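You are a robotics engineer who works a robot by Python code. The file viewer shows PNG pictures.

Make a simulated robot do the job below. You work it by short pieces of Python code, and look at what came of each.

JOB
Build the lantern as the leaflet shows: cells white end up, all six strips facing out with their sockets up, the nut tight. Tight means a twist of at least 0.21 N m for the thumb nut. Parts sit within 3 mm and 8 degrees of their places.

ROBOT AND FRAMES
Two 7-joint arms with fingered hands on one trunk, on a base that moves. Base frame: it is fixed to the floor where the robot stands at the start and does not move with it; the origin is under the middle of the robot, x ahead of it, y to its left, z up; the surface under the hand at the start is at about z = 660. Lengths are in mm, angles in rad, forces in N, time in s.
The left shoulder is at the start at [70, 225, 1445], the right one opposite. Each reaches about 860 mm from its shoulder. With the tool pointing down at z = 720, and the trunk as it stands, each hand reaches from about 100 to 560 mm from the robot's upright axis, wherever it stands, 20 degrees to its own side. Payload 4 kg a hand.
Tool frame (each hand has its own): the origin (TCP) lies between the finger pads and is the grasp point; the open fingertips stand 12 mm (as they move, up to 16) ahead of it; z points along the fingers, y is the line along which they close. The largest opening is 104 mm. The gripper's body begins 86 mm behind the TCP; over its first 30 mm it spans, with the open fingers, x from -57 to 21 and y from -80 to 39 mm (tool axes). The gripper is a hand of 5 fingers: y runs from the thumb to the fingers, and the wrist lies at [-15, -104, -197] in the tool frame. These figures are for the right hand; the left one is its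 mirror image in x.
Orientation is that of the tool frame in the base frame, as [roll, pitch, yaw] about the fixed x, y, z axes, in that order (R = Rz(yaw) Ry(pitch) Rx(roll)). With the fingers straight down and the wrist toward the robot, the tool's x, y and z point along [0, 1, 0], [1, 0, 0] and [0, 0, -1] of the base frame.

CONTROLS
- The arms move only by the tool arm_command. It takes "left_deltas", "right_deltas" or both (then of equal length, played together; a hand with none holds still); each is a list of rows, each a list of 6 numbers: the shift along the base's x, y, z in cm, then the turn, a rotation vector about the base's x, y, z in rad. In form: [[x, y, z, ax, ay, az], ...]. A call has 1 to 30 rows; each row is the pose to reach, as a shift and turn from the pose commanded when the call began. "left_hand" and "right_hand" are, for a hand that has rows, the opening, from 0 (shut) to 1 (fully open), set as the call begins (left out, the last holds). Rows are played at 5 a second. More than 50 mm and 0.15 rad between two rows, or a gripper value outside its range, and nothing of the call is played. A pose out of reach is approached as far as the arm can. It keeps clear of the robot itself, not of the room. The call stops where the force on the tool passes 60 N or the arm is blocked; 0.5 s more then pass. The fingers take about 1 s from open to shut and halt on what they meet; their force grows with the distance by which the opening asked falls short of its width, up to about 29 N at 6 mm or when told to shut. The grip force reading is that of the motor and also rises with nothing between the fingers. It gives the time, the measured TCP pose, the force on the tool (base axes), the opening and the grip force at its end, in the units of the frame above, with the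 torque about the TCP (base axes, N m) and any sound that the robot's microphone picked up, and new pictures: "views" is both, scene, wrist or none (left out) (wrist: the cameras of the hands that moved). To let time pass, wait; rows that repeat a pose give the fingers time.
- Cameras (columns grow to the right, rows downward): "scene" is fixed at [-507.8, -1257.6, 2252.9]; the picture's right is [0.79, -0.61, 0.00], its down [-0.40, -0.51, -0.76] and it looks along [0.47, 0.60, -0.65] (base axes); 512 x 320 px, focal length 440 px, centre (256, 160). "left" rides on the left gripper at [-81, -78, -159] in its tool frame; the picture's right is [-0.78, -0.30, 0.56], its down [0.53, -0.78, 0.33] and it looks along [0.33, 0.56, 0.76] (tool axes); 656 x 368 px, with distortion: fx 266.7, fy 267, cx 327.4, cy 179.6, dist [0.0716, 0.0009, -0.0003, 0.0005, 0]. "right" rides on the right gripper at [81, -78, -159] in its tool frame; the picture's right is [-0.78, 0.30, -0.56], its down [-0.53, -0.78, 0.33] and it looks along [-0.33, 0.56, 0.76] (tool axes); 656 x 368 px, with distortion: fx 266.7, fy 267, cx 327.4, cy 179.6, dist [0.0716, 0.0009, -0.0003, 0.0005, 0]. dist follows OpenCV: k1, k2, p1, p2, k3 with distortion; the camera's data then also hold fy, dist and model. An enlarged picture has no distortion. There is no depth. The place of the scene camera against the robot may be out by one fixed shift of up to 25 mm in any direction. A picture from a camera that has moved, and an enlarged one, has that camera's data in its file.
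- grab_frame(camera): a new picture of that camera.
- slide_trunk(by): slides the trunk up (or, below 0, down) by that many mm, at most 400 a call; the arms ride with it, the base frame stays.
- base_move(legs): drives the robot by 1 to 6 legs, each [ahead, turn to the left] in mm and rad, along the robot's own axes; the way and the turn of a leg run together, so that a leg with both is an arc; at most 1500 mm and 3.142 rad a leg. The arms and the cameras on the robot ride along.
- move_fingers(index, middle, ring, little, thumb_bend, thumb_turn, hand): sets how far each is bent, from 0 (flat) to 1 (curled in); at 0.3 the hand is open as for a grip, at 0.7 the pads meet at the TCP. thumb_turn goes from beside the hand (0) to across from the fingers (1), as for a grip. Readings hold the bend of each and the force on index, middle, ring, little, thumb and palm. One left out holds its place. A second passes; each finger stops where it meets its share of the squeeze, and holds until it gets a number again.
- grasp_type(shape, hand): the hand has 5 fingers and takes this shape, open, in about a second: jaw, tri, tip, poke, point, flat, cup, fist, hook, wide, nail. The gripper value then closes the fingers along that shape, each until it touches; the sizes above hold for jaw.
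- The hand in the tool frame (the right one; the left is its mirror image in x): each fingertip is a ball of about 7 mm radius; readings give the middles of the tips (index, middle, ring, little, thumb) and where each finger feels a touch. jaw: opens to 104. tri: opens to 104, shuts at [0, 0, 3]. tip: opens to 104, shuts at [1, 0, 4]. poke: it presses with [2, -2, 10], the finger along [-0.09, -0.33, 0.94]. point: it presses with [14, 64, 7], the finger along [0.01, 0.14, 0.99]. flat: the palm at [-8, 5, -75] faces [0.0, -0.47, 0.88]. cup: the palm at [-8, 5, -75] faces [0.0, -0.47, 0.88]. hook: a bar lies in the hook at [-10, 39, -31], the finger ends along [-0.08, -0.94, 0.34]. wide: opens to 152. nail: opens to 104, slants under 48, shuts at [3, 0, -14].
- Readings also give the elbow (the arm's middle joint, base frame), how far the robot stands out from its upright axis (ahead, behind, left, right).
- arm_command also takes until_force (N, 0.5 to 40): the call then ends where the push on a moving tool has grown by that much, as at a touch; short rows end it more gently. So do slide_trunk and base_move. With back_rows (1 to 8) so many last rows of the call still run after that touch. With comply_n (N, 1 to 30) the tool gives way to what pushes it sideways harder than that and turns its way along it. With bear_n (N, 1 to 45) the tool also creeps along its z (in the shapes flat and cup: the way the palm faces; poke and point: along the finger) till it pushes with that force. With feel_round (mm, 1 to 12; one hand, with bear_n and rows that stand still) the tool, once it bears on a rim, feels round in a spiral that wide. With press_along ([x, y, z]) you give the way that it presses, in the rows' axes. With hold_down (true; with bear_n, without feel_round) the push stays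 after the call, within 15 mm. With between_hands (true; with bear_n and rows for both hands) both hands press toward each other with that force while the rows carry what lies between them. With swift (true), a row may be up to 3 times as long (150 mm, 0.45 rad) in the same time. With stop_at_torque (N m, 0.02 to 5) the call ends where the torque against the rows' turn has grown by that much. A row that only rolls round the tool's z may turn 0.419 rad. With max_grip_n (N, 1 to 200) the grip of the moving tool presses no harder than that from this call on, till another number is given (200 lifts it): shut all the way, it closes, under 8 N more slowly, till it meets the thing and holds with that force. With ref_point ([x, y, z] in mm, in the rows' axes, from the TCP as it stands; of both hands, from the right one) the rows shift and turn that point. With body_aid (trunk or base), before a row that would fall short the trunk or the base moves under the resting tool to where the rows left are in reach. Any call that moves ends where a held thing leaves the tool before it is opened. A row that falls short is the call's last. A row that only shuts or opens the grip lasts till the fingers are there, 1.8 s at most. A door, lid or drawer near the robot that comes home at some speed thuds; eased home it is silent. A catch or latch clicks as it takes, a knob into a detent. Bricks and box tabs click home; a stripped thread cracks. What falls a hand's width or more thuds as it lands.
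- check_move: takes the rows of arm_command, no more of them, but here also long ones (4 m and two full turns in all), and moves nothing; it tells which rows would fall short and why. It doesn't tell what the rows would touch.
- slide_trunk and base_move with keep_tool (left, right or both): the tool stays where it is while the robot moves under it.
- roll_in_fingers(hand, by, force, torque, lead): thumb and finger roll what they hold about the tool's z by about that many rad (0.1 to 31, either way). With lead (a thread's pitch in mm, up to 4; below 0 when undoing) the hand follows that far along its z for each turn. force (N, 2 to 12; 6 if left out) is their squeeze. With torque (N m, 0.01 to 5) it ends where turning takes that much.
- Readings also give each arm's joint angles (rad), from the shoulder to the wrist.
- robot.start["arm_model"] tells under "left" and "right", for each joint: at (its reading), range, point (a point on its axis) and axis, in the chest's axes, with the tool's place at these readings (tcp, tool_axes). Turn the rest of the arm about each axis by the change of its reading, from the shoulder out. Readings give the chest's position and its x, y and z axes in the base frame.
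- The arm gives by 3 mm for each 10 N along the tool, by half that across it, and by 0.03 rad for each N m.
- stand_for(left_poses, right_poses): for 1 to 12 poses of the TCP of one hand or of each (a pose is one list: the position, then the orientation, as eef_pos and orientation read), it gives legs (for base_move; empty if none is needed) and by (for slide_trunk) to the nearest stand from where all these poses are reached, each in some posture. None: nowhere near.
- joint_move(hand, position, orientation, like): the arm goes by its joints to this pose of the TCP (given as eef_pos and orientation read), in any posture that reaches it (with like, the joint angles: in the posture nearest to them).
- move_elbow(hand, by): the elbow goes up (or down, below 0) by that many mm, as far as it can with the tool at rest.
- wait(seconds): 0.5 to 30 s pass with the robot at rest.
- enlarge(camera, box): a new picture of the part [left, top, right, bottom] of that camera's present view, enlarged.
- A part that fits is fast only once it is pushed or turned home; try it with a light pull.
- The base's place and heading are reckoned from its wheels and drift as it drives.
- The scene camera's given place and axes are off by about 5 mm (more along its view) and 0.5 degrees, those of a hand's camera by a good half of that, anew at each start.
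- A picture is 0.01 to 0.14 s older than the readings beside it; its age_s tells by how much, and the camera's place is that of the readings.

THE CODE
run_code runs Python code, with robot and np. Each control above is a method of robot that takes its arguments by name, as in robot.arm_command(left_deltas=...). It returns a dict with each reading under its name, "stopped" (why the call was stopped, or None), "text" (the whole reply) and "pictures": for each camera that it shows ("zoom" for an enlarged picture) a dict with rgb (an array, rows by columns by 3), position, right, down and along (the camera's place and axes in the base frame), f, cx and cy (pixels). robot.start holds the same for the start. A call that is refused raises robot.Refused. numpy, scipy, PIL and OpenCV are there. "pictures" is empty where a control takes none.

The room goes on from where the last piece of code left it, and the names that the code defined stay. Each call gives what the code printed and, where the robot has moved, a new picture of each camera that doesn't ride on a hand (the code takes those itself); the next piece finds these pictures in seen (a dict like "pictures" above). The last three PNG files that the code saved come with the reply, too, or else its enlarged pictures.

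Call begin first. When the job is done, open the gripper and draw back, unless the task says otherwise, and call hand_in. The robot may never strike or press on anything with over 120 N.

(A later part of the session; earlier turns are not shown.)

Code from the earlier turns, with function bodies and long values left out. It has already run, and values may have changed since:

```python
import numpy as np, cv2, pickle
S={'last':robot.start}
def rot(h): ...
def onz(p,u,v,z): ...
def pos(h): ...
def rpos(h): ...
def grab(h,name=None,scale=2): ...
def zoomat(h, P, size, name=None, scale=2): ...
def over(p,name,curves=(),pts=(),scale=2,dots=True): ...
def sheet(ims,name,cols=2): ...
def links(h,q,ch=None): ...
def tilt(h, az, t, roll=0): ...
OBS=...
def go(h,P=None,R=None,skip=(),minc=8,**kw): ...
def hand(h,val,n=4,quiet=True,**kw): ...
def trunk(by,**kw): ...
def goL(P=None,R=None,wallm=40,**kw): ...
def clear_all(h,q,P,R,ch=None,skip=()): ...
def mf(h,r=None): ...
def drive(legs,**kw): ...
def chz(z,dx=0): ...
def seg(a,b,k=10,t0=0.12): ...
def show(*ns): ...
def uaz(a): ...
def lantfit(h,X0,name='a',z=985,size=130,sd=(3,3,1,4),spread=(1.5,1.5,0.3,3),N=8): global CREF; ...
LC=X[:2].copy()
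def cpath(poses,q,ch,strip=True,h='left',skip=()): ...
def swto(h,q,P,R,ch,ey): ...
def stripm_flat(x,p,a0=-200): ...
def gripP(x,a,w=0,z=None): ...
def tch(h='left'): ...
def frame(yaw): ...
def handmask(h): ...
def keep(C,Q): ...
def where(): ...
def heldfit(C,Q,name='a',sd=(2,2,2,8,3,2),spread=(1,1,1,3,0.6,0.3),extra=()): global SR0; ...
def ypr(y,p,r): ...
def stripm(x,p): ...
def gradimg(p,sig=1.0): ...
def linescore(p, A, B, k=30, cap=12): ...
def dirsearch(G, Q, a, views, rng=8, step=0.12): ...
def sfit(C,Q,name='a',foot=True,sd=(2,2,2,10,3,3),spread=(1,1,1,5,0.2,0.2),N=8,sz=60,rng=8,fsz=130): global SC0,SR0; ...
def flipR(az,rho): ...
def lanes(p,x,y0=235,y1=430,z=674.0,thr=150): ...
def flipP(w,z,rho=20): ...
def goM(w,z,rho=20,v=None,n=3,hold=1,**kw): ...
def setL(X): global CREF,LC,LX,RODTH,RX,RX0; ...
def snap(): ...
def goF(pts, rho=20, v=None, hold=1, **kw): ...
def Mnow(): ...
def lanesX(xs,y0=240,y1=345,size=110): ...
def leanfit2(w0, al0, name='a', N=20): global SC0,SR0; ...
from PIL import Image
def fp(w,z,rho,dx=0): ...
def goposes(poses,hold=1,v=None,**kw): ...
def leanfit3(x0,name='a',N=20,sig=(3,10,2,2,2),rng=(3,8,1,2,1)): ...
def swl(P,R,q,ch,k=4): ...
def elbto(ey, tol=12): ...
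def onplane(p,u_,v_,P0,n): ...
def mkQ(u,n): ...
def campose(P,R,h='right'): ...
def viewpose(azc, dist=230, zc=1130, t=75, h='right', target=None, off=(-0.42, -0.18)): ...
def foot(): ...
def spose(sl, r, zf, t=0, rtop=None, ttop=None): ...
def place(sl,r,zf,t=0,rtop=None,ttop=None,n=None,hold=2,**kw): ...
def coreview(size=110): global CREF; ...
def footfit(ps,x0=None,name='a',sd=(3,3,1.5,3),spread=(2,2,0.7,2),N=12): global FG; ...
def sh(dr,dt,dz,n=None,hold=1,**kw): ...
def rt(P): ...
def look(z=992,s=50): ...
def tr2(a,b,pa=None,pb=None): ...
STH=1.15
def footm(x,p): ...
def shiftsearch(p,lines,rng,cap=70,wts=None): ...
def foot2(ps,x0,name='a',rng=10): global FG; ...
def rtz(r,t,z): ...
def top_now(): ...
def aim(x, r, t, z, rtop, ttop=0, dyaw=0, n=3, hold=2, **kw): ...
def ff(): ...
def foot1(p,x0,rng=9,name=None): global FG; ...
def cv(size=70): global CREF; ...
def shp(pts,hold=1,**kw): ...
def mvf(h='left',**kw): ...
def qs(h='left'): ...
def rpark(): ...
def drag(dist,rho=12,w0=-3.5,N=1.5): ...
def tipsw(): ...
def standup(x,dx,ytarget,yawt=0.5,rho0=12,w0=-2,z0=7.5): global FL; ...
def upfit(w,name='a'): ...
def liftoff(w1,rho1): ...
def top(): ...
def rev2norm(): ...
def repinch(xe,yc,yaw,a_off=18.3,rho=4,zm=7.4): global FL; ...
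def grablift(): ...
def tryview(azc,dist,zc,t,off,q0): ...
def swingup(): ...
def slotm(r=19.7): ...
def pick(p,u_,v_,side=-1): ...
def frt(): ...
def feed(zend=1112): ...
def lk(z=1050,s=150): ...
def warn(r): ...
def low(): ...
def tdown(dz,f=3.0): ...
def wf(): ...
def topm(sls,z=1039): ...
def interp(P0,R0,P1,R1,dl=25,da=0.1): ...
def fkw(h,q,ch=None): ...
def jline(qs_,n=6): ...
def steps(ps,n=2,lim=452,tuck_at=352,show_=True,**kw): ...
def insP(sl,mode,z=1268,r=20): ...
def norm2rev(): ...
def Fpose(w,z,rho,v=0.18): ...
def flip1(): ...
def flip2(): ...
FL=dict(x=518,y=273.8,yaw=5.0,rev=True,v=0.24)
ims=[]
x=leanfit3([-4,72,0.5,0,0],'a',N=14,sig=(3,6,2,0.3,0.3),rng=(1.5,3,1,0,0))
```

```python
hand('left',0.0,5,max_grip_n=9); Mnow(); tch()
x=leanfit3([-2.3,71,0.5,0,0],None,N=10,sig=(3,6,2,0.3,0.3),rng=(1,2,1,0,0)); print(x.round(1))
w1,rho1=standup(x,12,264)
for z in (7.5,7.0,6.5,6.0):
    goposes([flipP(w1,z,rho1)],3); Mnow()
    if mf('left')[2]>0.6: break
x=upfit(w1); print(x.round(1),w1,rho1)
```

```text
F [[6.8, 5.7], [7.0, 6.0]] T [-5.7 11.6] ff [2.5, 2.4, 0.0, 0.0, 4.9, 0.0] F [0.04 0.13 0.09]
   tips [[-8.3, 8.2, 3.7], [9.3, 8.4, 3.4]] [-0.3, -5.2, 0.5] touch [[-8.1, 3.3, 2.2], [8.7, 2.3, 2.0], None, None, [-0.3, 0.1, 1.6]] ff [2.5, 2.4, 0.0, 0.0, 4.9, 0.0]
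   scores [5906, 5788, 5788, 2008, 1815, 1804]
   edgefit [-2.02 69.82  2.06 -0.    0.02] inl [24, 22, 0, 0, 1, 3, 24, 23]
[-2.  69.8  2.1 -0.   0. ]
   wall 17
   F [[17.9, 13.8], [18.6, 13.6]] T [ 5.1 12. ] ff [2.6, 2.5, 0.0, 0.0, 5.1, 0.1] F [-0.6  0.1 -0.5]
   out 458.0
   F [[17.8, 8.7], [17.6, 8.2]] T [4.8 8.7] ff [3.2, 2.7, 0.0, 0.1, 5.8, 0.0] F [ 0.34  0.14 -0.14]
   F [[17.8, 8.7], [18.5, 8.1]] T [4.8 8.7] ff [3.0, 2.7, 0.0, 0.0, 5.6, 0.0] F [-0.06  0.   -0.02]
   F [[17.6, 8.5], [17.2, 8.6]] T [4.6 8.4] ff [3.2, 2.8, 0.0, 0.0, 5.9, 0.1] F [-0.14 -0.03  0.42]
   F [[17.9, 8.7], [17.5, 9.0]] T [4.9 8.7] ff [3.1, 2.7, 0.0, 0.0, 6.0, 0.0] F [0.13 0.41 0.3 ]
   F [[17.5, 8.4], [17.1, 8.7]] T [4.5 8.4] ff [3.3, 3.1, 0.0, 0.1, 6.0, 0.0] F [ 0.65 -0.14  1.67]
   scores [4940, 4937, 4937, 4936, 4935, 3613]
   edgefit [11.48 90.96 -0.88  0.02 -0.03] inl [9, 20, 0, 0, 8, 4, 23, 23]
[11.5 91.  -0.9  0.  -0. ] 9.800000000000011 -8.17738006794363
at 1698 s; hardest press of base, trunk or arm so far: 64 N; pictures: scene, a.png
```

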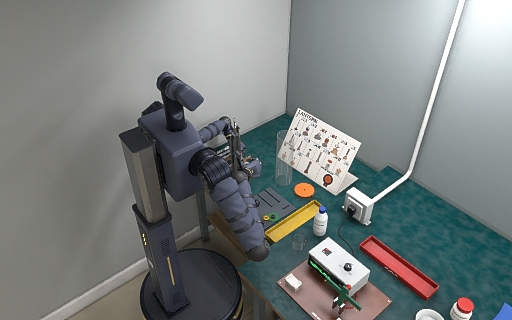

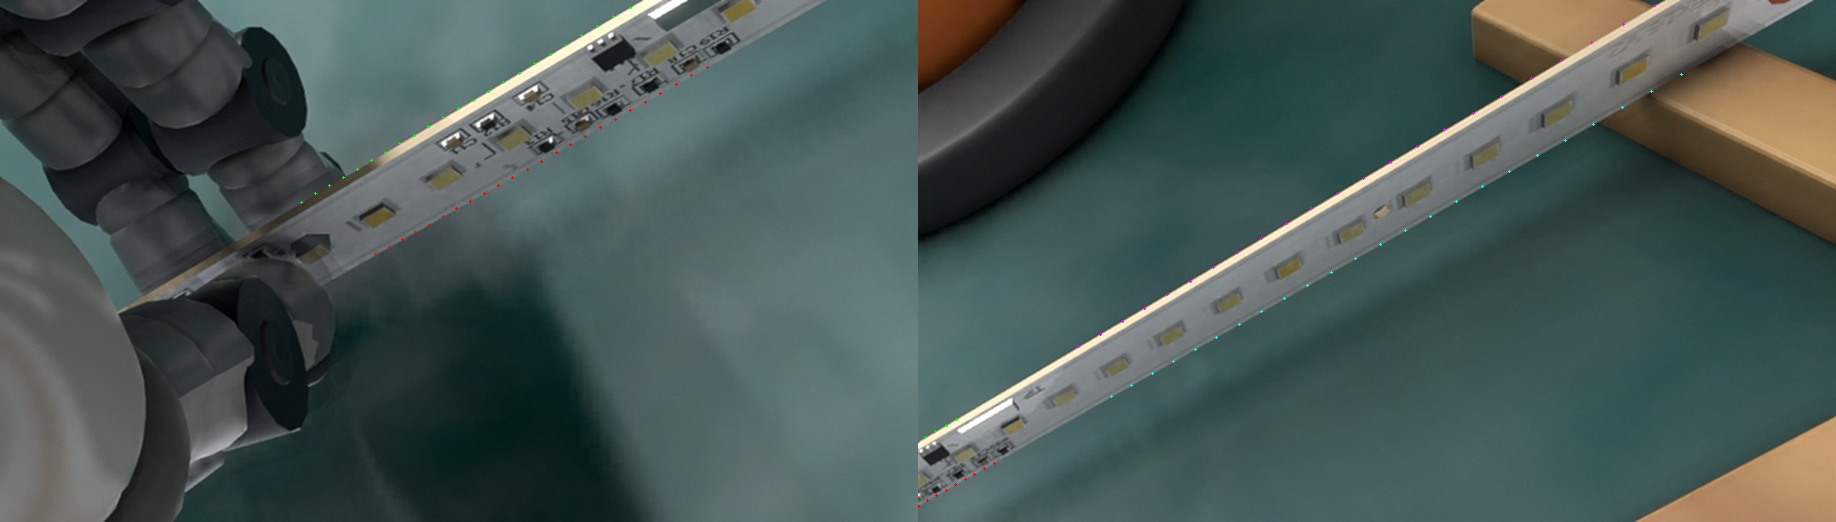

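```python
hand('left',0.0,3,max_grip_n=3); hand('left',0.09,5); Mnow(); x=upfit(x[0],'b'); print(x.round(1))
if 86<x[1]<97 and S['last']['left_finger forces'][4]<0.3:
    YS=FL['yaw']+x[2]; print(YS)
    liftoff(w1+1.5,rho1); qs()
    warn(top()); rev2norm(); warn(trunk(720-pos('left')[2]))
    z=zoomat('left',np.array([603,262,682.]),50); sheet([over(z,None,scale=1.4)],'a')
```

```text
F [[19.6, 6.8], [20.5, 7.1]] T [-3.2  6.3] ff [0.1, 0.0, 0.0, 0.0, 0.0, 0.0] F [0.09 0.   0.4 ]
   scores [4621, 4621, 4620, 4620, 4620, 3383]
   edgefit [11.99 90.53 -0.94  0.   -0.07] inl [8, 21, 0, 0, 4, 4, 23, 23]
[12.  90.5 -0.9  0.  -0.1]
-2.5027294146498997
     [245.1, 317.2, 908.2] [0.396, 0.291, 0.009, 1.419, 0.798, -1.829, -1.503] out 395.0
left pos [ 529.9  261.  1007. ] rpy [-172.1    0.4   -1.3] F [0.5, 0.2, 0.2] T [0.02, 0.01, 0.02] gap 22.0 ff [0.1, 0.0, 0.1, 0.0, 0.0, 0.0]
right pos [ 400.5  -10.3 1184.6] rpy [-179.7  -60.    74.8] F [0.7, 0.2, 0.6] T [-0.04, 0.03, 0.0] gap 30.7 ff [0.0, 0.0, 0.0, 0.0, 0.1, 0.1]
   chest [31.0, -0.1, 1439.3] [-937.0, 3.0]
   elbow [ 165.6  292.5 1124.2] -> [ 165.  342. 1140.] by 15
   now [167.2, 334.0, 1141.1] [594.0, 270.0, 406.0, 505.0]
   elbow [ 205.1  283.7 1135.1] -> [ 220.  342. 1157.] by 24
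   now [216.2, 335.7, 1155.6] [592.0, 270.0, 413.0, 505.0]
   elbow [ 288.7  251.9 1170.1] -> [ 310.  327. 1206.] by 34
   now [307.4, 327.0, 1203.0] [608.0, 270.0, 406.0, 505.0]
     [307.4, 327.0, 1203.0] [0.661, 0.351, -0.639, 1.271, 0.19, -1.871, 1.948] out 406.0
left pos [604.2 267.2 720.1] rpy [-169.9   -0.5 -179.6] F [-0.2, -0.7, 0.1] T [0.02, -0.02, -0.01] gap 22.1 ff [0.1, 0.0, 0.1, 0.0, 0.0, 0.0]
right pos [398.9  -9.8 900.5] rpy [-179.7  -60.    74.8] F [-0.2, 0.6, -0.4] T [-0.02, 0.0, 0.02] gap 30.7 ff [0.0, 0.1, 0.1, 0.0, 0.0, 0.0]
   chest [30.1, -1.2, 1159.6] [-652.0, 288.0]
at 1724 s; hardest press of base, trunk or arm so far: 64 N; pictures: scene, b.png, a.png
```

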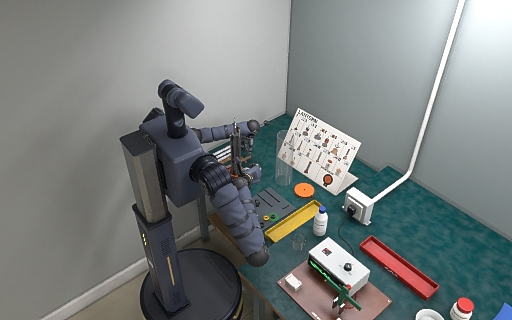

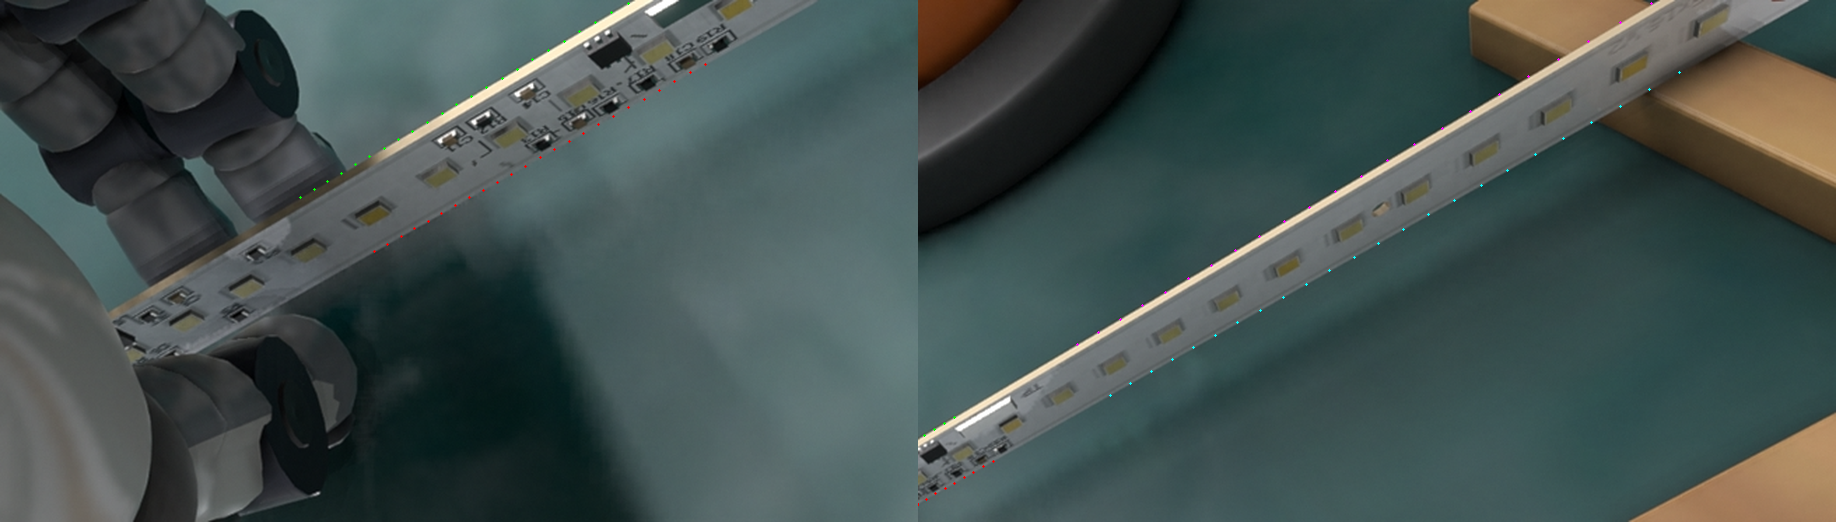

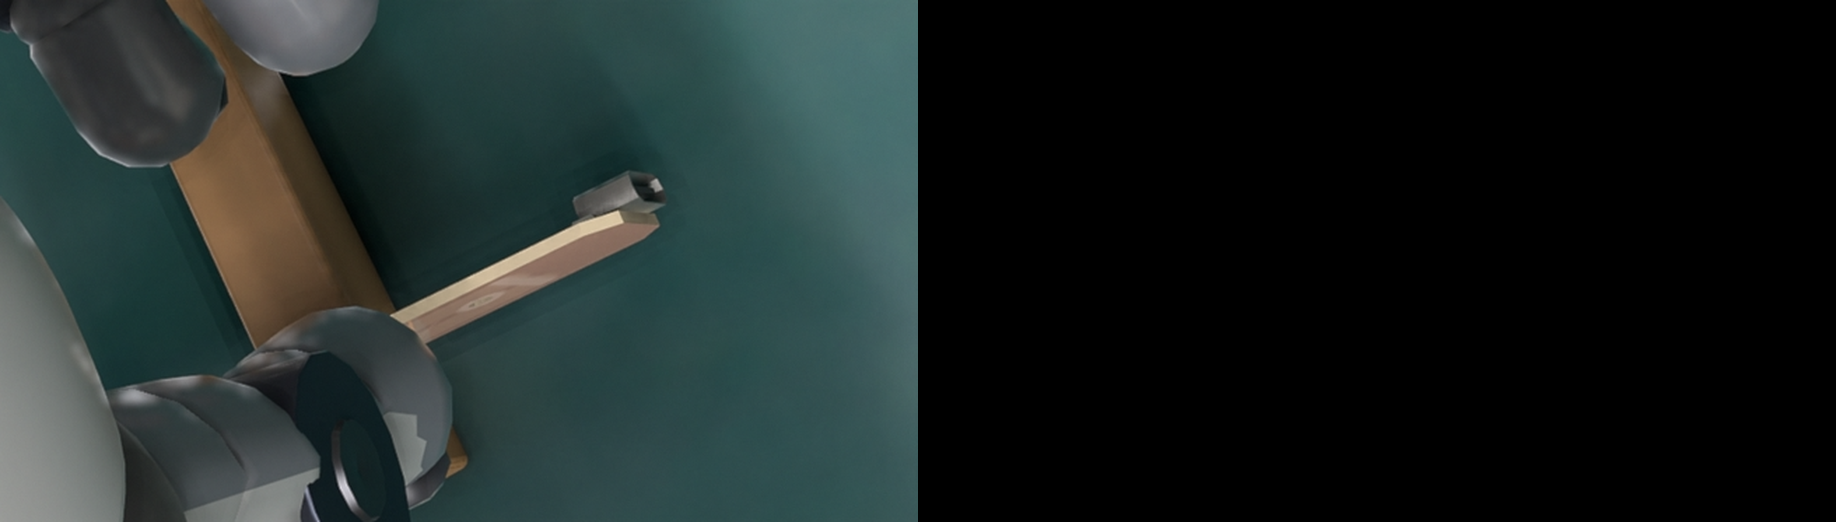

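```python
s=1/1.4
e1,e2,hh=onz(z,624*s,222*s,685.9),onz(z,659*s,226*s,675.3),onz(z,481*s,302*s,680.6); print(e1,e2,hh)
ims=[]
repinch((e1[0]+e2[0])/2,hh[1]+0.6,-2.5)
grablift(); sheet(ims,'a'); warn(top()); tch()
SL=76.6
q0=np.array(S['last']['left_joint angles'])
WC1=[([600,250,1060],tilt('left',-5,10)),([580,230,1180],tilt('left',-10,45))]
q=cpath(WC1,q0,None); ch=chz(1440,-140)
print('after the drive'); Pd=np.array(WC1[-1][0])+[-140,0,0]
WC2=[([450,215,1295],tilt('left',-13,85)),(insP(SL,'F',1290,45)),insP(SL,'F')]
q=cpath(WC2,q,ch)
```

```text
[620.77 256.96 685.9 ] [620.39 257.02 675.3 ] [602.67 257.74 680.6 ]
   F [[14.7, 4.7], [15.2, 4.2]] T [-15.1   8. ] ff [0.0, 0.0, 0.1, 0.0, 0.0, 0.0] F [ 0.02  0.   -0.1 ]
(array([14.94,  5.43]), array([-15.13,   8.91]))
   F [[5.0, 6.5], [5.8, 5.1]] T [-7.8  7.4] ff [2.4, 2.0, 0.1, 0.0, 4.5, 0.0] F [-0.06  0.08  0.14]
   F [[5.0, 6.5], [5.8, 5.1]] T [-6.9  7.2] ff [4.9, 3.9, 0.1, 0.1, 8.2, 0.0] F [ 0.08 -0.09 -0.08]
   tips [[-9.5, 4.9, 3.0], [8.8, 5.7, 4.3]] [0.4, -7.0, 3.1] touch [[-9.5, -0.6, 3.8], [9.0, 1.1, 4.5], None, None, [-0.1, -1.6, 2.9]] ff [4.9, 3.9, 0.1, 0.1, 8.2, 0.0]
   tips [[-8.3, 3.6, 4.1], [8.8, 5.7, 4.3]] [0.6, -8.2, 1.8] touch [[-9.0, 0.0, 3.0], [10.2, 0.6, 3.1], None, None, [-0.6, -1.8, 3.5]] ff [5.3, 3.7, 0.1, 0.0, 8.5, 0.0]
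left pos [ 602.2  257.8 1013.8] rpy [-175.7    0.1  177. ] F [0.4, 0.1, 0.2] T [0.02, -0.01, 0.0] gap 0.0 ff [5.3, 3.6, 0.0, 0.0, 8.6, 0.0]
right pos [ 400.9   -9.6 1183.7] rpy [-179.7  -60.    74.8] F [0.2, -0.6, 0.5] T [0.03, 0.02, 0.02] gap 30.7 ff [0.1, 0.0, 0.0, 0.0, 0.1, 0.1]
   chest [30.6, 1.0, 1439.6] [-937.0, 3.0]
   tips [[-8.3, 3.6, 4.1], [8.8, 5.7, 4.3]] [0.6, -8.2, 1.8] touch [[-9.0, -0.2, 3.0], [10.6, 0.8, 3.1], None, None, [-1.3, -2.0, 3.1]] ff [5.3, 3.6, 0.0, 0.0, 8.6, 0.0]
[ 600  250 1060] [ 0.64  0.39 -0.75  1.56  0.03 -1.98  2.03] [ 300.  338. 1200.] err 0.000 m 0.03 {'wall': 56} strip {}
[ 580  230 1180] [ 0.48  0.57 -0.75  2.13 -0.22 -1.87  2.29] [ 249.  390. 1194.] err 0.000 m 0.03 {'wall': 2} strip {}
after the drive
[ 450  215 1295] [ 0.4   0.64 -0.78  2.24 -0.68 -1.53  2.7 ] [  84.  409. 1194.] err 0.000 m 0.13 {'wall': -20} strip {'rod': 76, 'core': 57, 'strips': 59}
[ 442.  169. 1290.] [ 0.4   0.52 -0.89  2.19 -0.87 -1.55  2.76] [  89.  374. 1173.] err 0.000 m 0.24 {'wall': -20} strip {'rod': 28, 'core': 8, 'strips': 10}
[ 436.  145. 1268.] [ 0.38  0.46 -0.95  2.13 -0.96 -1.56  2.79] [  87.  355. 1162.] err 0.000 m 0.21 {'wall': 15} strip {'rod': 3, 'core': -9, 'strips': -9}
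at 1736 s; hardest press of base, trunk or arm so far: 64 N; pictures: scene, a.png
```

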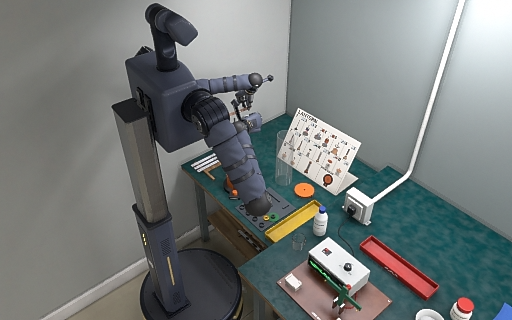

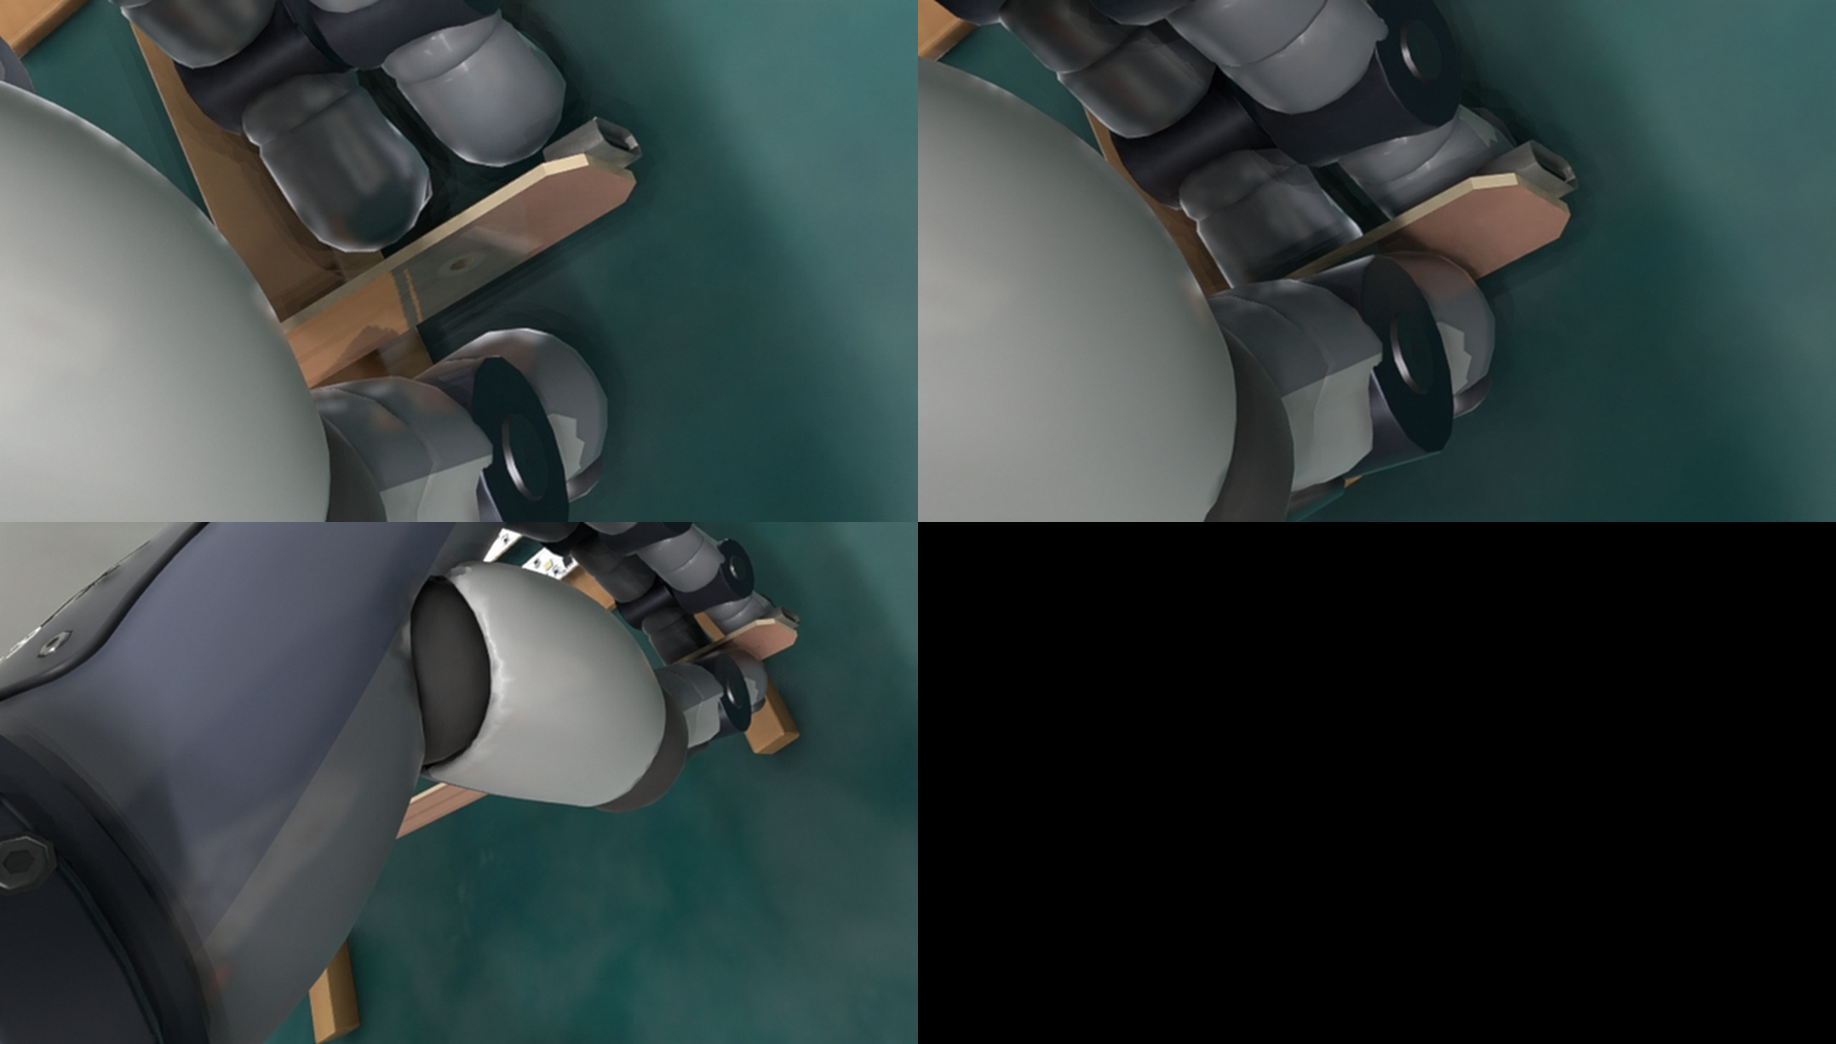

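```python
q=swto('left',q0,rpos('left'),rot('left'),None,245)
q=cpath(WC1,q,None); print('tuck, drive'); q=swto('left',q,*WC1[-1],None,250); print(np.round(q,2),links('left',q)[1].round())
q=cpath(WC2,q,ch); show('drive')
```

```text
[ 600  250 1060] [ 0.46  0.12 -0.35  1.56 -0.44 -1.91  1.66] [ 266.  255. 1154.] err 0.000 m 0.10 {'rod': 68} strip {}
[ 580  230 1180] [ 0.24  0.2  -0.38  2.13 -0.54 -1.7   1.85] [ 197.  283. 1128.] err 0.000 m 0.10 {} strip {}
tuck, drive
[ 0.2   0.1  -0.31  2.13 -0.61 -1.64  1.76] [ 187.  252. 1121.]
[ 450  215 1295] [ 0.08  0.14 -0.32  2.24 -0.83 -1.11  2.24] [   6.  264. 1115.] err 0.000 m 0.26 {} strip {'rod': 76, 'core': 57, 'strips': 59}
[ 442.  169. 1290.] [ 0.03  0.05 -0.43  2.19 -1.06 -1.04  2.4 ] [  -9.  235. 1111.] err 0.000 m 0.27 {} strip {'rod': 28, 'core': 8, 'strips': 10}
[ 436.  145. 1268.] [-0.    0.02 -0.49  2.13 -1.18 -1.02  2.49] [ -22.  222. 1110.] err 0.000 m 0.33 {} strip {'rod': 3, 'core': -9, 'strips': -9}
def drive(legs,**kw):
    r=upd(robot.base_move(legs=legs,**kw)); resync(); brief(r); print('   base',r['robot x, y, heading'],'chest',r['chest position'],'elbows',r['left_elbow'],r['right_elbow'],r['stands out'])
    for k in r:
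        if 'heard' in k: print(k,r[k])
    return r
at 1736 s; hardest press of base, trunk or arm so far: 64 N; pictures: none, as the robot has not moved
```

```python
def gs(P,R,dl=40,da=0.2,**kw):
    steps(interp(pos('left'),rot('left'),np.array(P,float),R,dl,da),n=2,show_=False,**kw); qs()
elbto(245)
for P,R in WC1: gs(P,R)
tch(); warn(drive([[-150,0]])); tch()
gs([450,215,1295],tilt('left',-13,85)); elbto(325)
gs(np.r_[LC+55*uaz(SL)[:2],1292],tilt('left',SL-90+3,90)); tch()
qr=np.array(S['last']['right_joint angles'])
for azc in (200,215,230,260,280):
    for dist,zc,t in ((250,1165,75),(220,1170,60)):
        P,R,i,q,e,k,c=tryview(azc,dist,zc,t,(-0.4,0.2),qr)
        print(azc,dist,zc,t,np.round(i,2),P.round(),'e%.2f'%e,np.round(q,2),k,round(c))
```

```text
elbow [ 310.8  320.8 1202.7] -> [ 286.  248. 1166.] by -37
   now [291.2, 263.7, 1175.1] [597.0, 270.0, 333.0, 506.0]
   elbow [ 291.2  263.7 1175.1] -> [ 285.  244. 1166.] by -6
   now [286.3, 259.0, 1170.0] [598.0, 270.0, 323.0, 506.0]
   elbow [ 286.3  259.  1170. ] -> [ 287.  242. 1167.] by -3
   now [286.3, 259.0, 1170.0] [598.0, 270.0, 324.0, 505.0]
     [269.5, 258.8, 1158.5] [0.476, 0.143, -0.386, 1.548, -0.394, -1.92, 1.698] out 331.0
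     [199.4, 293.6, 1132.1] [0.244, 0.234, -0.396, 2.128, -0.517, -1.712, 1.878] out 361.0
   tips [[-8.3, 3.6, 4.1], [8.8, 5.7, 4.3]] [0.6, -8.2, 1.8] touch [[-9.2, 0.3, 2.6], [10.0, 1.1, 3.5], None, None, [-0.4, -2.0, 2.6]] ff [5.3, 3.7, 0.1, 0.0, 8.5, 0.0]
left pos [ 433.1  232.9 1179.3] rpy [179.6  44.9 169.7] F [0.5, -0.2, 0.0] T [-0.01, -0.03, -0.01] gap 0.0 ff [5.3, 3.7, 0.0, 0.0, 8.4, 0.1]
right pos [ 253.4   -7.2 1184.9] rpy [-179.7  -60.    74.9] F [-0.5, -0.3, 0.1] T [-0.02, 0.01, 0.0] gap 30.7 ff [0.0, 0.0, 0.0, 0.1, 0.1, 0.0]
   base [-117.7, -0.1, -0.009] chest [-117.3, 1.6, 1442.2] elbows [50.1, 296.8, 1132.9] [-9.9, -430.3, 1185.8] [571.0, 270.0, 361.0, 505.0]
   tips [[-8.3, 3.6, 4.1], [8.8, 5.7, 4.3]] [0.6, -8.2, 1.8] touch [[-9.7, -0.3, 4.2], [10.0, 0.7, 4.0], None, None, [-0.6, -2.1, 3.2]] ff [5.3, 3.7, 0.0, 0.0, 8.4, 0.1]
     [16.1, 301.2, 1128.6] [0.134, 0.26, -0.405, 2.215, -0.81, -1.189, 2.363] out 370.0
   elbow [  16.1  301.2 1128.6] -> [  26.  322. 1132.] by 8
   now [20.9, 320.1, 1135.2] [582.0, 270.0, 390.0, 505.0]
     [20.7, 283.1, 1123.6] [0.148, 0.206, -0.546, 2.147, -1.042, -1.237, 2.522] out 350.0
   tips [[-8.7, 5.3, 4.1], [9.4, 4.0, 3.5]] [-0.1, -7.0, 3.1] touch [[-9.1, -0.1, 3.9], [9.1, 0.8, 3.4], None, None, [-0.9, -2.2, 2.7]] ff [4.9, 4.2, 0.0, 0.1, 9.0, 0.0]
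200 250 1165 75 [396.    -0.22   0.31] [ 350.   55. 1046.] e0.00 [-0.15 -0.04 -0.81  1.6  -1.46 -0.84  2.85] core 69
200 220 1170 60 [398.    -0.39   0.22] [ 349.   49. 1020.] e0.00 [-0.05  0.02 -0.88  1.67 -1.07 -1.01  2.47] core 72
215 250 1165 75 [411.    -0.22   0.31] [ 371.   36. 1046.] e0.00 [-0.16  0.05 -0.62  1.69 -1.19 -0.42  2.59] core 69
215 220 1170 60 [413.    -0.39   0.22] [ 372.   30. 1020.] e0.00 [ 0.02  0.21 -0.83  1.74 -0.75 -0.76  2.27] core 72
230 250 1165 75 [426.    -0.22   0.31] [ 396.   24. 1046.] e0.00 [ 0.02  0.25 -0.65  1.65 -0.58 -0.22  2.22] core 69
230 220 1170 60 [428.    -0.39   0.22] [ 399.   18. 1020.] e0.00 [ 0.19  0.38 -0.87  1.69 -0.35 -0.51  2.06] core 72
260 250 1165 75 [456.    -0.22   0.31] [ 452.   19. 1046.] e0.00 [ 0.8   0.5  -1.47  1.19  0.33  0.34  2.01] core 69
260 220 1170 60 [458.    -0.39   0.22] [ 457.   16. 1020.] e0.00 [ 1.    0.49 -1.74  1.23  0.6   0.17  1.77] core 72
280 250 1165 75 [476.    -0.22   0.31] [ 487.   33. 1046.] e0.00 [ 1.05  0.06 -2.13  0.3   0.53  1.09  2.33] core 69
280 220 1170 60 [478.    -0.39   0.22] [ 493.   31. 1020.] e0.00 [ 1.18  0.06 -2.44  0.47  0.7   0.9   2.19] core 72
at 1750 s; hardest press of base, trunk or arm so far: 64 N; pictures: scene
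```

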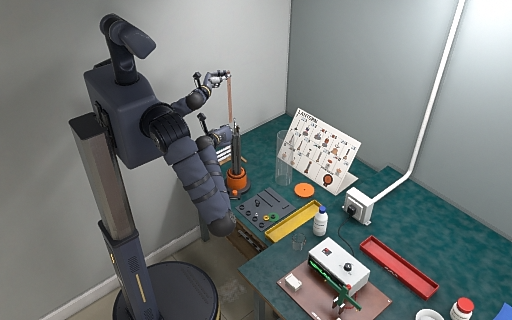

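```python
P,R,i=viewpose(203,240,1150,75,off=(-0.4,0.2)); PV5=(P-uaz(i[0])*12,R)
go('right',[300,10,1100],tilt('right',55,70),quiet=True); go('right',*PV5); qs()
X=lantfit('right',LX,'b',sd=(4,4,1,3),spread=(3,3,0.3,2),N=20); print(X)
p=grab('right'); Image.fromarray(p['rgb']).resize((1312,736)).save('a.png')
```

```text
right pos [ 351.8   46.3 1030.6] rpy [-179.3  -74.9   38.8] F [1.7, -0.2, -0.4] T [0.0, -0.02, 0.04] gap 30.7 ff [0.1, 0.1, 0.0, 0.0, 0.0, 0.1]
    elbow [-92.7, -202.6, 1113.5] pred [ -87. -204. 1114.] q [-0.17 -0.02 -0.74  1.6  -1.48 -0.71  2.87] {}
     [20.7, 283.1, 1123.6] [0.148, 0.208, -0.546, 2.149, -1.04, -1.237, 2.519] out 351.0
   scores [4960, 4960, 4959, 4957, 4597, 3760]
   edgefit [ 433.53  128.79 1003.23   17.  ] inl [24, 24, 24, 24, 6, 5, 24, 23, 16, 20, 6, 6]
[ 433.53  128.79 1003.23   17.  ]
at 1753 s; hardest press of base, trunk or arm so far: 64 N; pictures: scene, b.png, a.png
```

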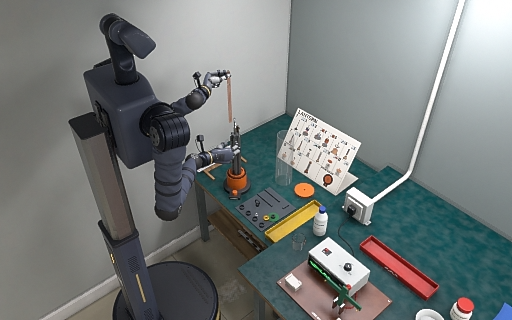

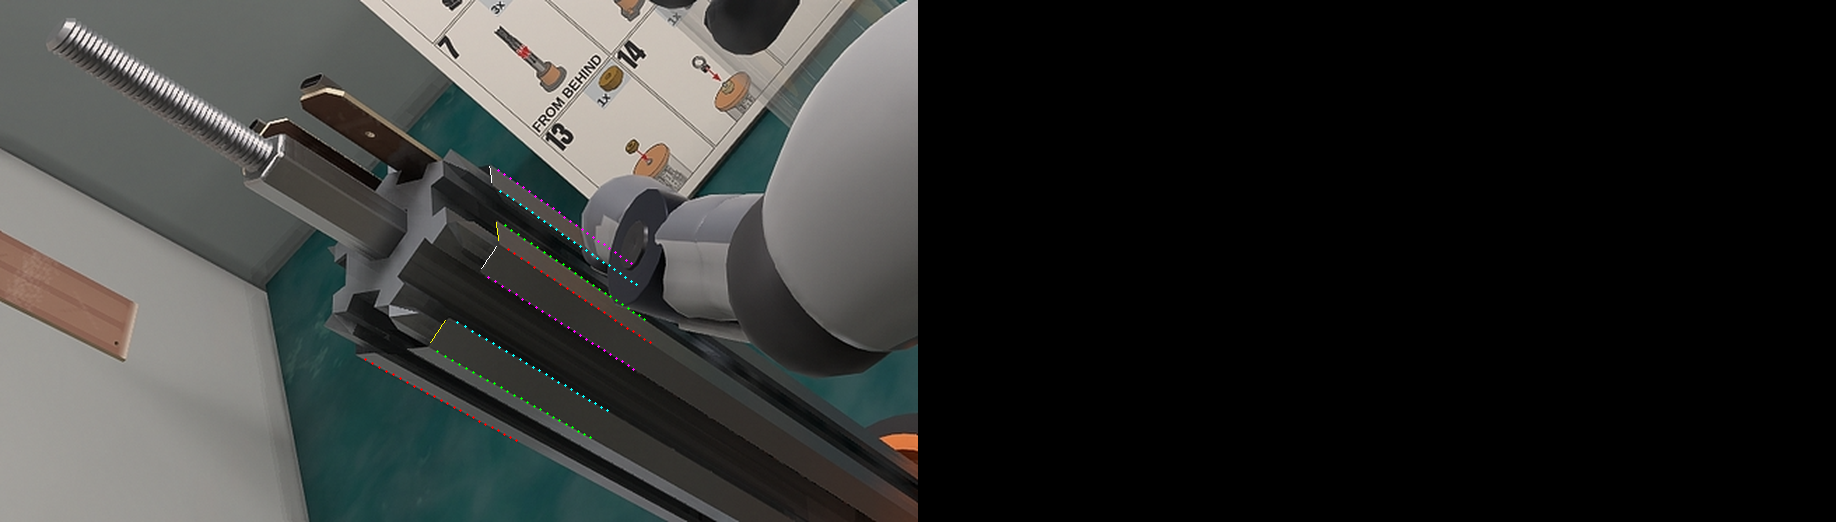

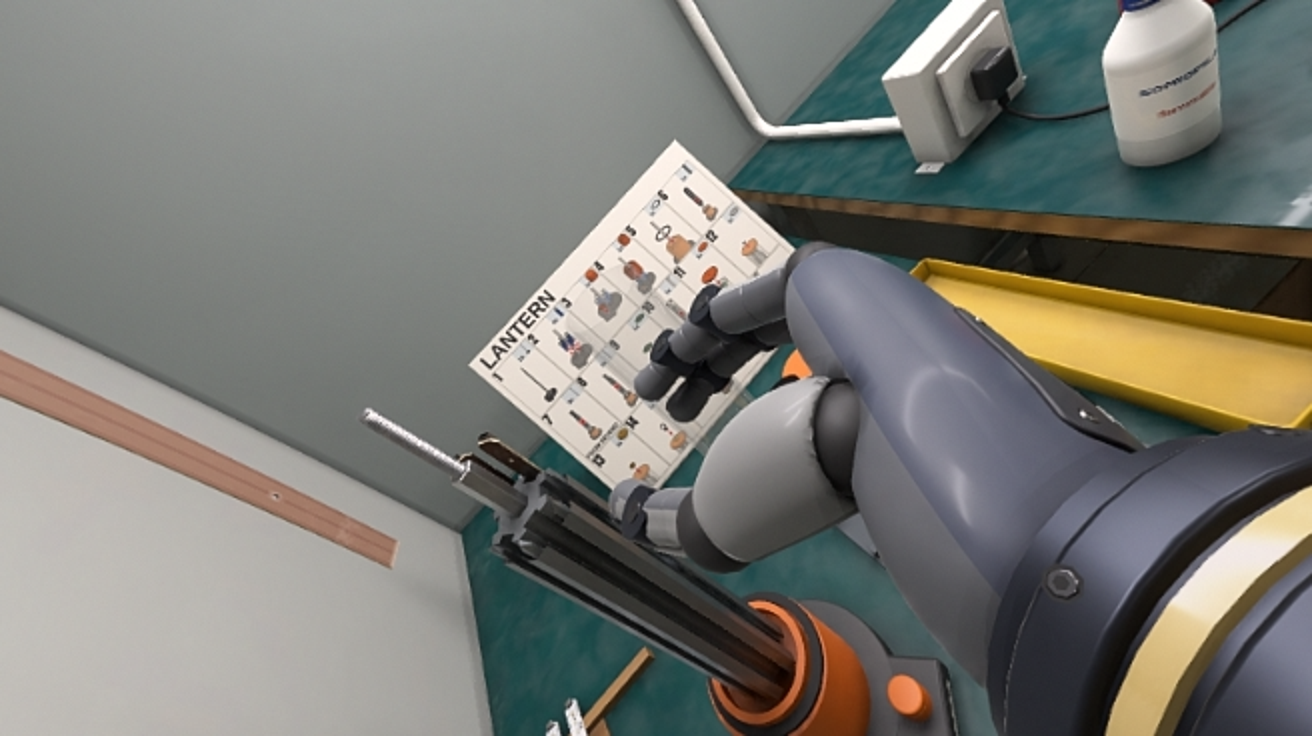

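```python
setL(np.array([432.3,128.3,1004.0,17.0])); SL=77.0; OBS['strips']=(LC[0],LC[1],26,660,1042); DZ=266.1
zf=top_now()[2]-DZ; a,b=rt(onz(p,392/2,568/2,zf)),rt(onz(p,398/2,541/2,zf)); print(a,b,rt(top_now()))
x=np.r_[(a+b)/2,0]+[1,0,0,0]
aim(x,33,0,1014,28,0,0,n=6); ff(); qs()
p1=cv(80)
P,R,i=viewpose(228,240,1150,75,off=(-0.4,0.2)); PV6=(P-uaz(i[0])*12,R)
go('right',*PV6,quiet=True); p2=cv(80); ff(); qs()
x=foot2([p1,p2],[33,0,1014],rng=12); print('DZ',top_now()[2]-x[2])
```

```text
[  64.8    3.3 1025.7] [  65.4  -14.  1025.7] [  53.2   -3.2 1291.8]
    ff [5.6, 4.5, 0.0, 0.0, 9.3, 0.0] F [0.02 0.08 0.03] top [  28.     0.2 1280.5]
     [27.2, 278.1, 1122.4] [0.168, 0.199, -0.642, 2.129, -1.079, -1.323, 2.574] out 349.0
    ff [5.6, 4.6, 0.0, 0.1, 9.4, 0.0] F [-0.5  0.2 -0.1] top [  28.     0.2 1280.5]
     [24.7, 278.6, 1123.0] [0.166, 0.199, -0.642, 2.129, -1.079, -1.321, 2.576] out 350.0
   coarse [  32.6    0.3 1014.5    0. ]
   edgefit [  32.35    0.26 1014.67   -2.68] inl [24, 15, 24, 13, 4, 24, 12, 24, 14, 4]
   FOOT r,t,z,yaw [  32.4    0.3 1014.7   -2.7] TCP [  27.3    5.6 1281.7]
DZ 265.84193995540227
at 1756 s; hardest press of base, trunk or arm so far: 64 N; pictures: scene, a.png
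```

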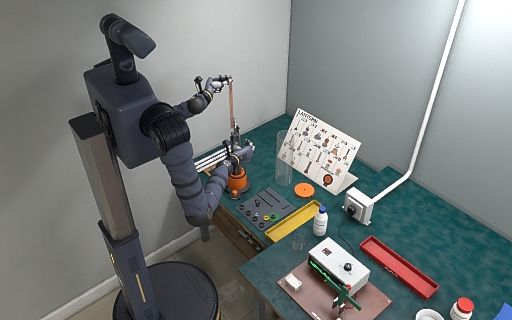

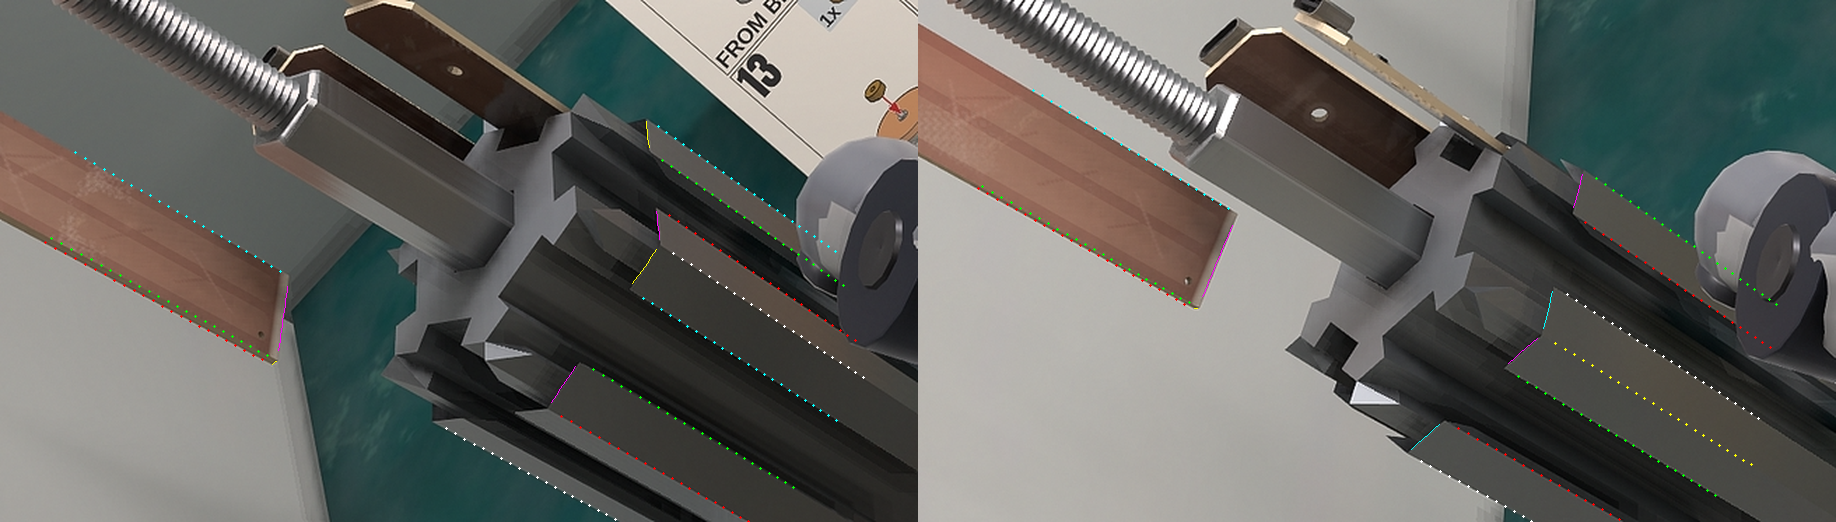

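```python
DZ=265.9; yaw=x[3]
go('right',*PV5,quiet=True); ims=[]
x=foot1(cv(80),x[:2],rng=8)
aim(x,24.5,0,1007,26,0,-yaw,n=3,hold=1); x=foot1(cv(70),[24.5,0],rng=7)
def slotm2(r=19.7): return [seg(rtz(rr,w,1004.3),rtz(rr,w,1060),20,0.0) for rr,w in ((r,8),(r-STH,-8),(r-STH,8),(r,-8))]
if abs(x[0]-24.5)<5 and abs(x[1])<4:
    aim(x,24,0,1001.8,25.5,0,0,n=2,hold=0); aim([24,0,1001.8],18.3,0,1001.8,24,0,0,n=2,hold=1); ff(); qs()
    ims.append(over(cv(55),None,slotm2(),scale=1.4))
sheet(ims,'a')
```

```text
foot [  33.2   -0.1 1014.6   -2.9] score 485 top [  28.     0.2 1280.5] [5.6, 4.4, 0.1, 0.0, 9.4, 0.1]
   foot [  25.2    0.2 1007.1   -0.2] score 588 top [  26.1   -0.  1273. ] [5.6, 4.5, 0.0, 0.0, 9.3, 0.0]
    ff [5.3, 4.7, 0.0, 0.0, 9.2, 0.1] F [0.1 0.4 0. ] top [  24.1    0.1 1267.5]
     [20.9, 262.6, 1120.0] [0.159, 0.147, -0.649, 2.084, -1.126, -1.351, 2.616] out 333.0
at 1760 s; hardest press of base, trunk or arm so far: 64 N; pictures: scene, a.png
```

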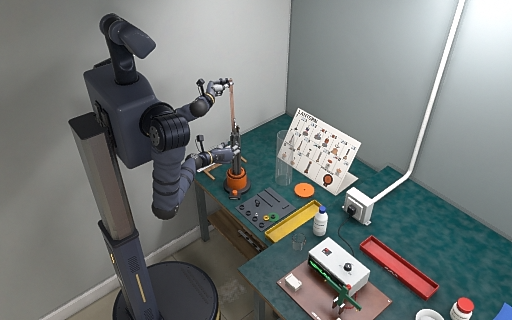

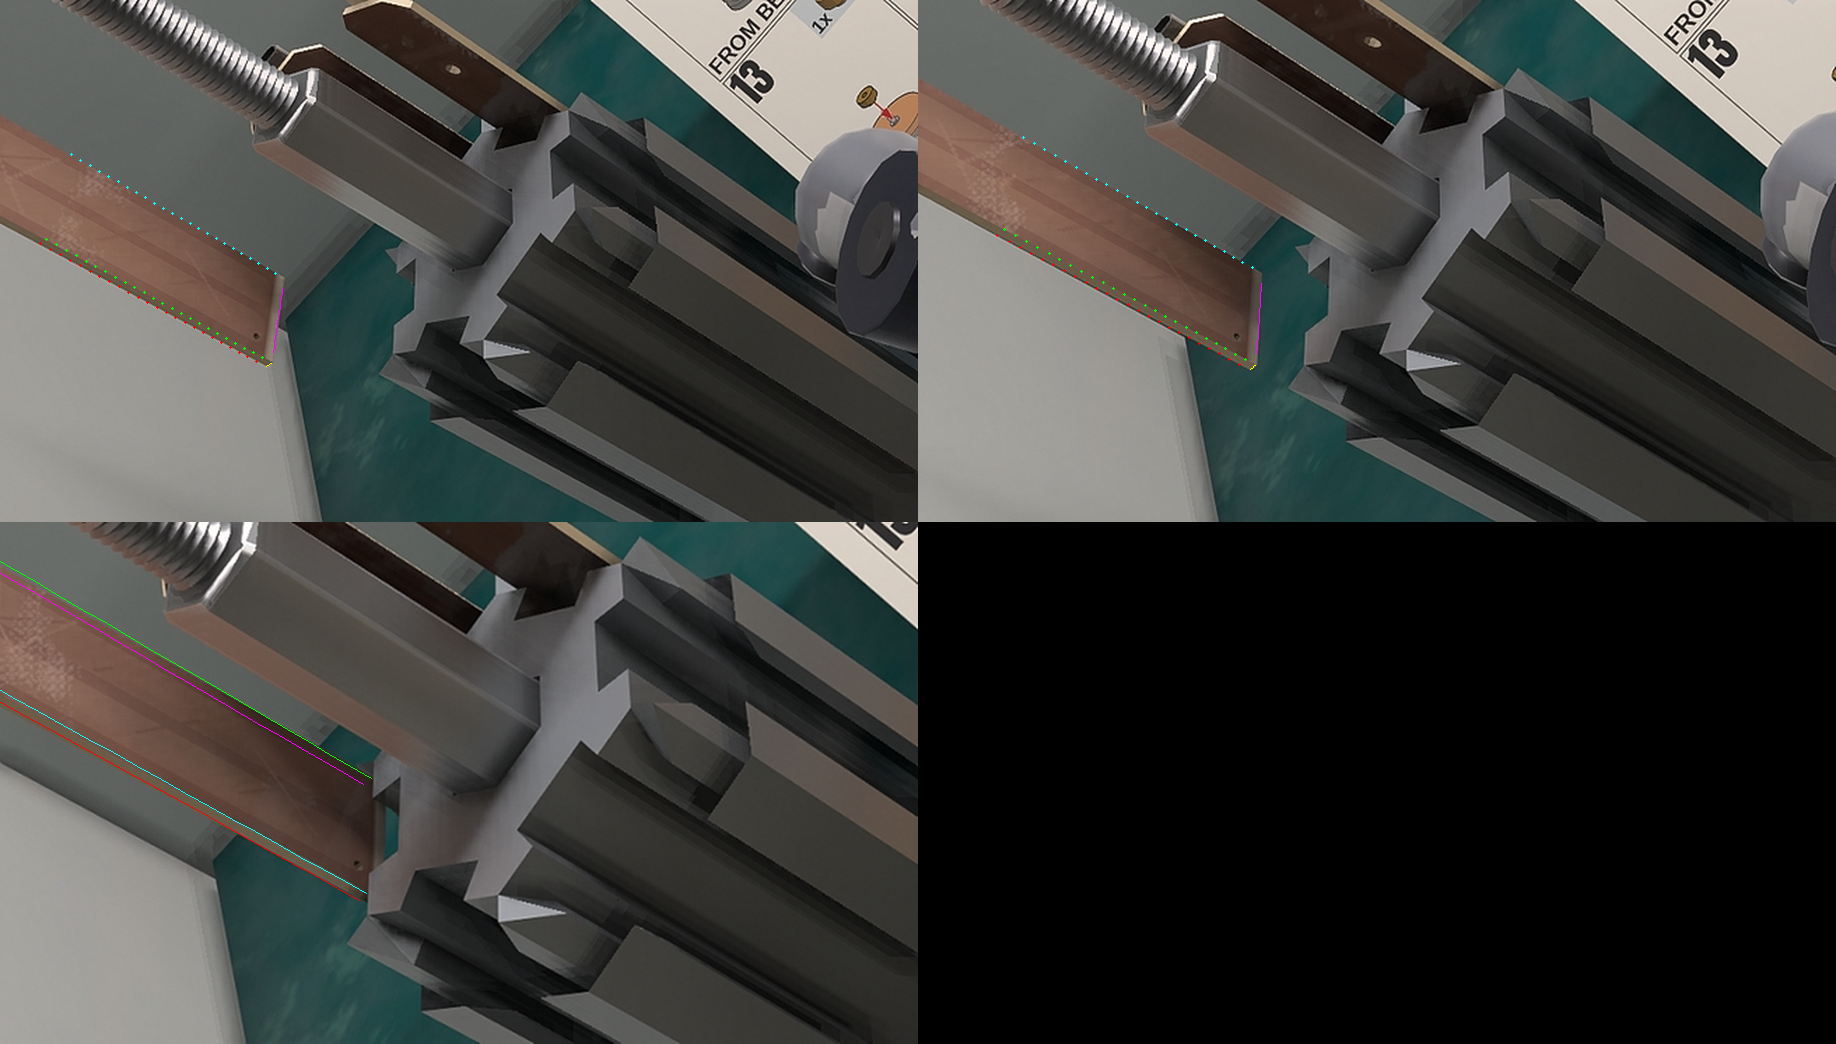

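```python
shp([(-1.5,0,-3),(-2.3,0,-7),(-3,0,-11),(-3.3,0,-15),(-3.3,0,-20),(-3.3,0,-25)],until_force=3.0); ff(); qs()
sheet([over(cv(70),None,slotm2(),scale=1.4)],'a')
def ridechk(dzs):
    for dz in dzs:
        c=chz(S['last']['chest position'][2]+dz)
        print(dz,[{k:round(v) for k,v in clear_all(h,np.array(S['last'][h+'_joint angles']),rpos(h)+[0,0,dz],rot(h),c).items() if v<70} for h in ('left','right')])
ridechk((-130,-222))
```

```text
ff [5.1, 4.8, 0.0, 0.0, 9.2, 0.1] F [ 1.3  0.2 -0.1] top [  20.8    0.2 1242.7]
     [14.9, 265.3, 1119.0] [0.133, 0.159, -0.668, 2.033, -1.161, -1.333, 2.697] out 336.0
-130 [{'rod': 11, 'core': 37, 'strips': 39}, {}]
-222 [{'rod': -3, 'core': -9, 'strips': -9}, {'cells': 65}]
at 1762 s; hardest press of base, trunk or arm so far: 64 N; pictures: scene, a.png
```

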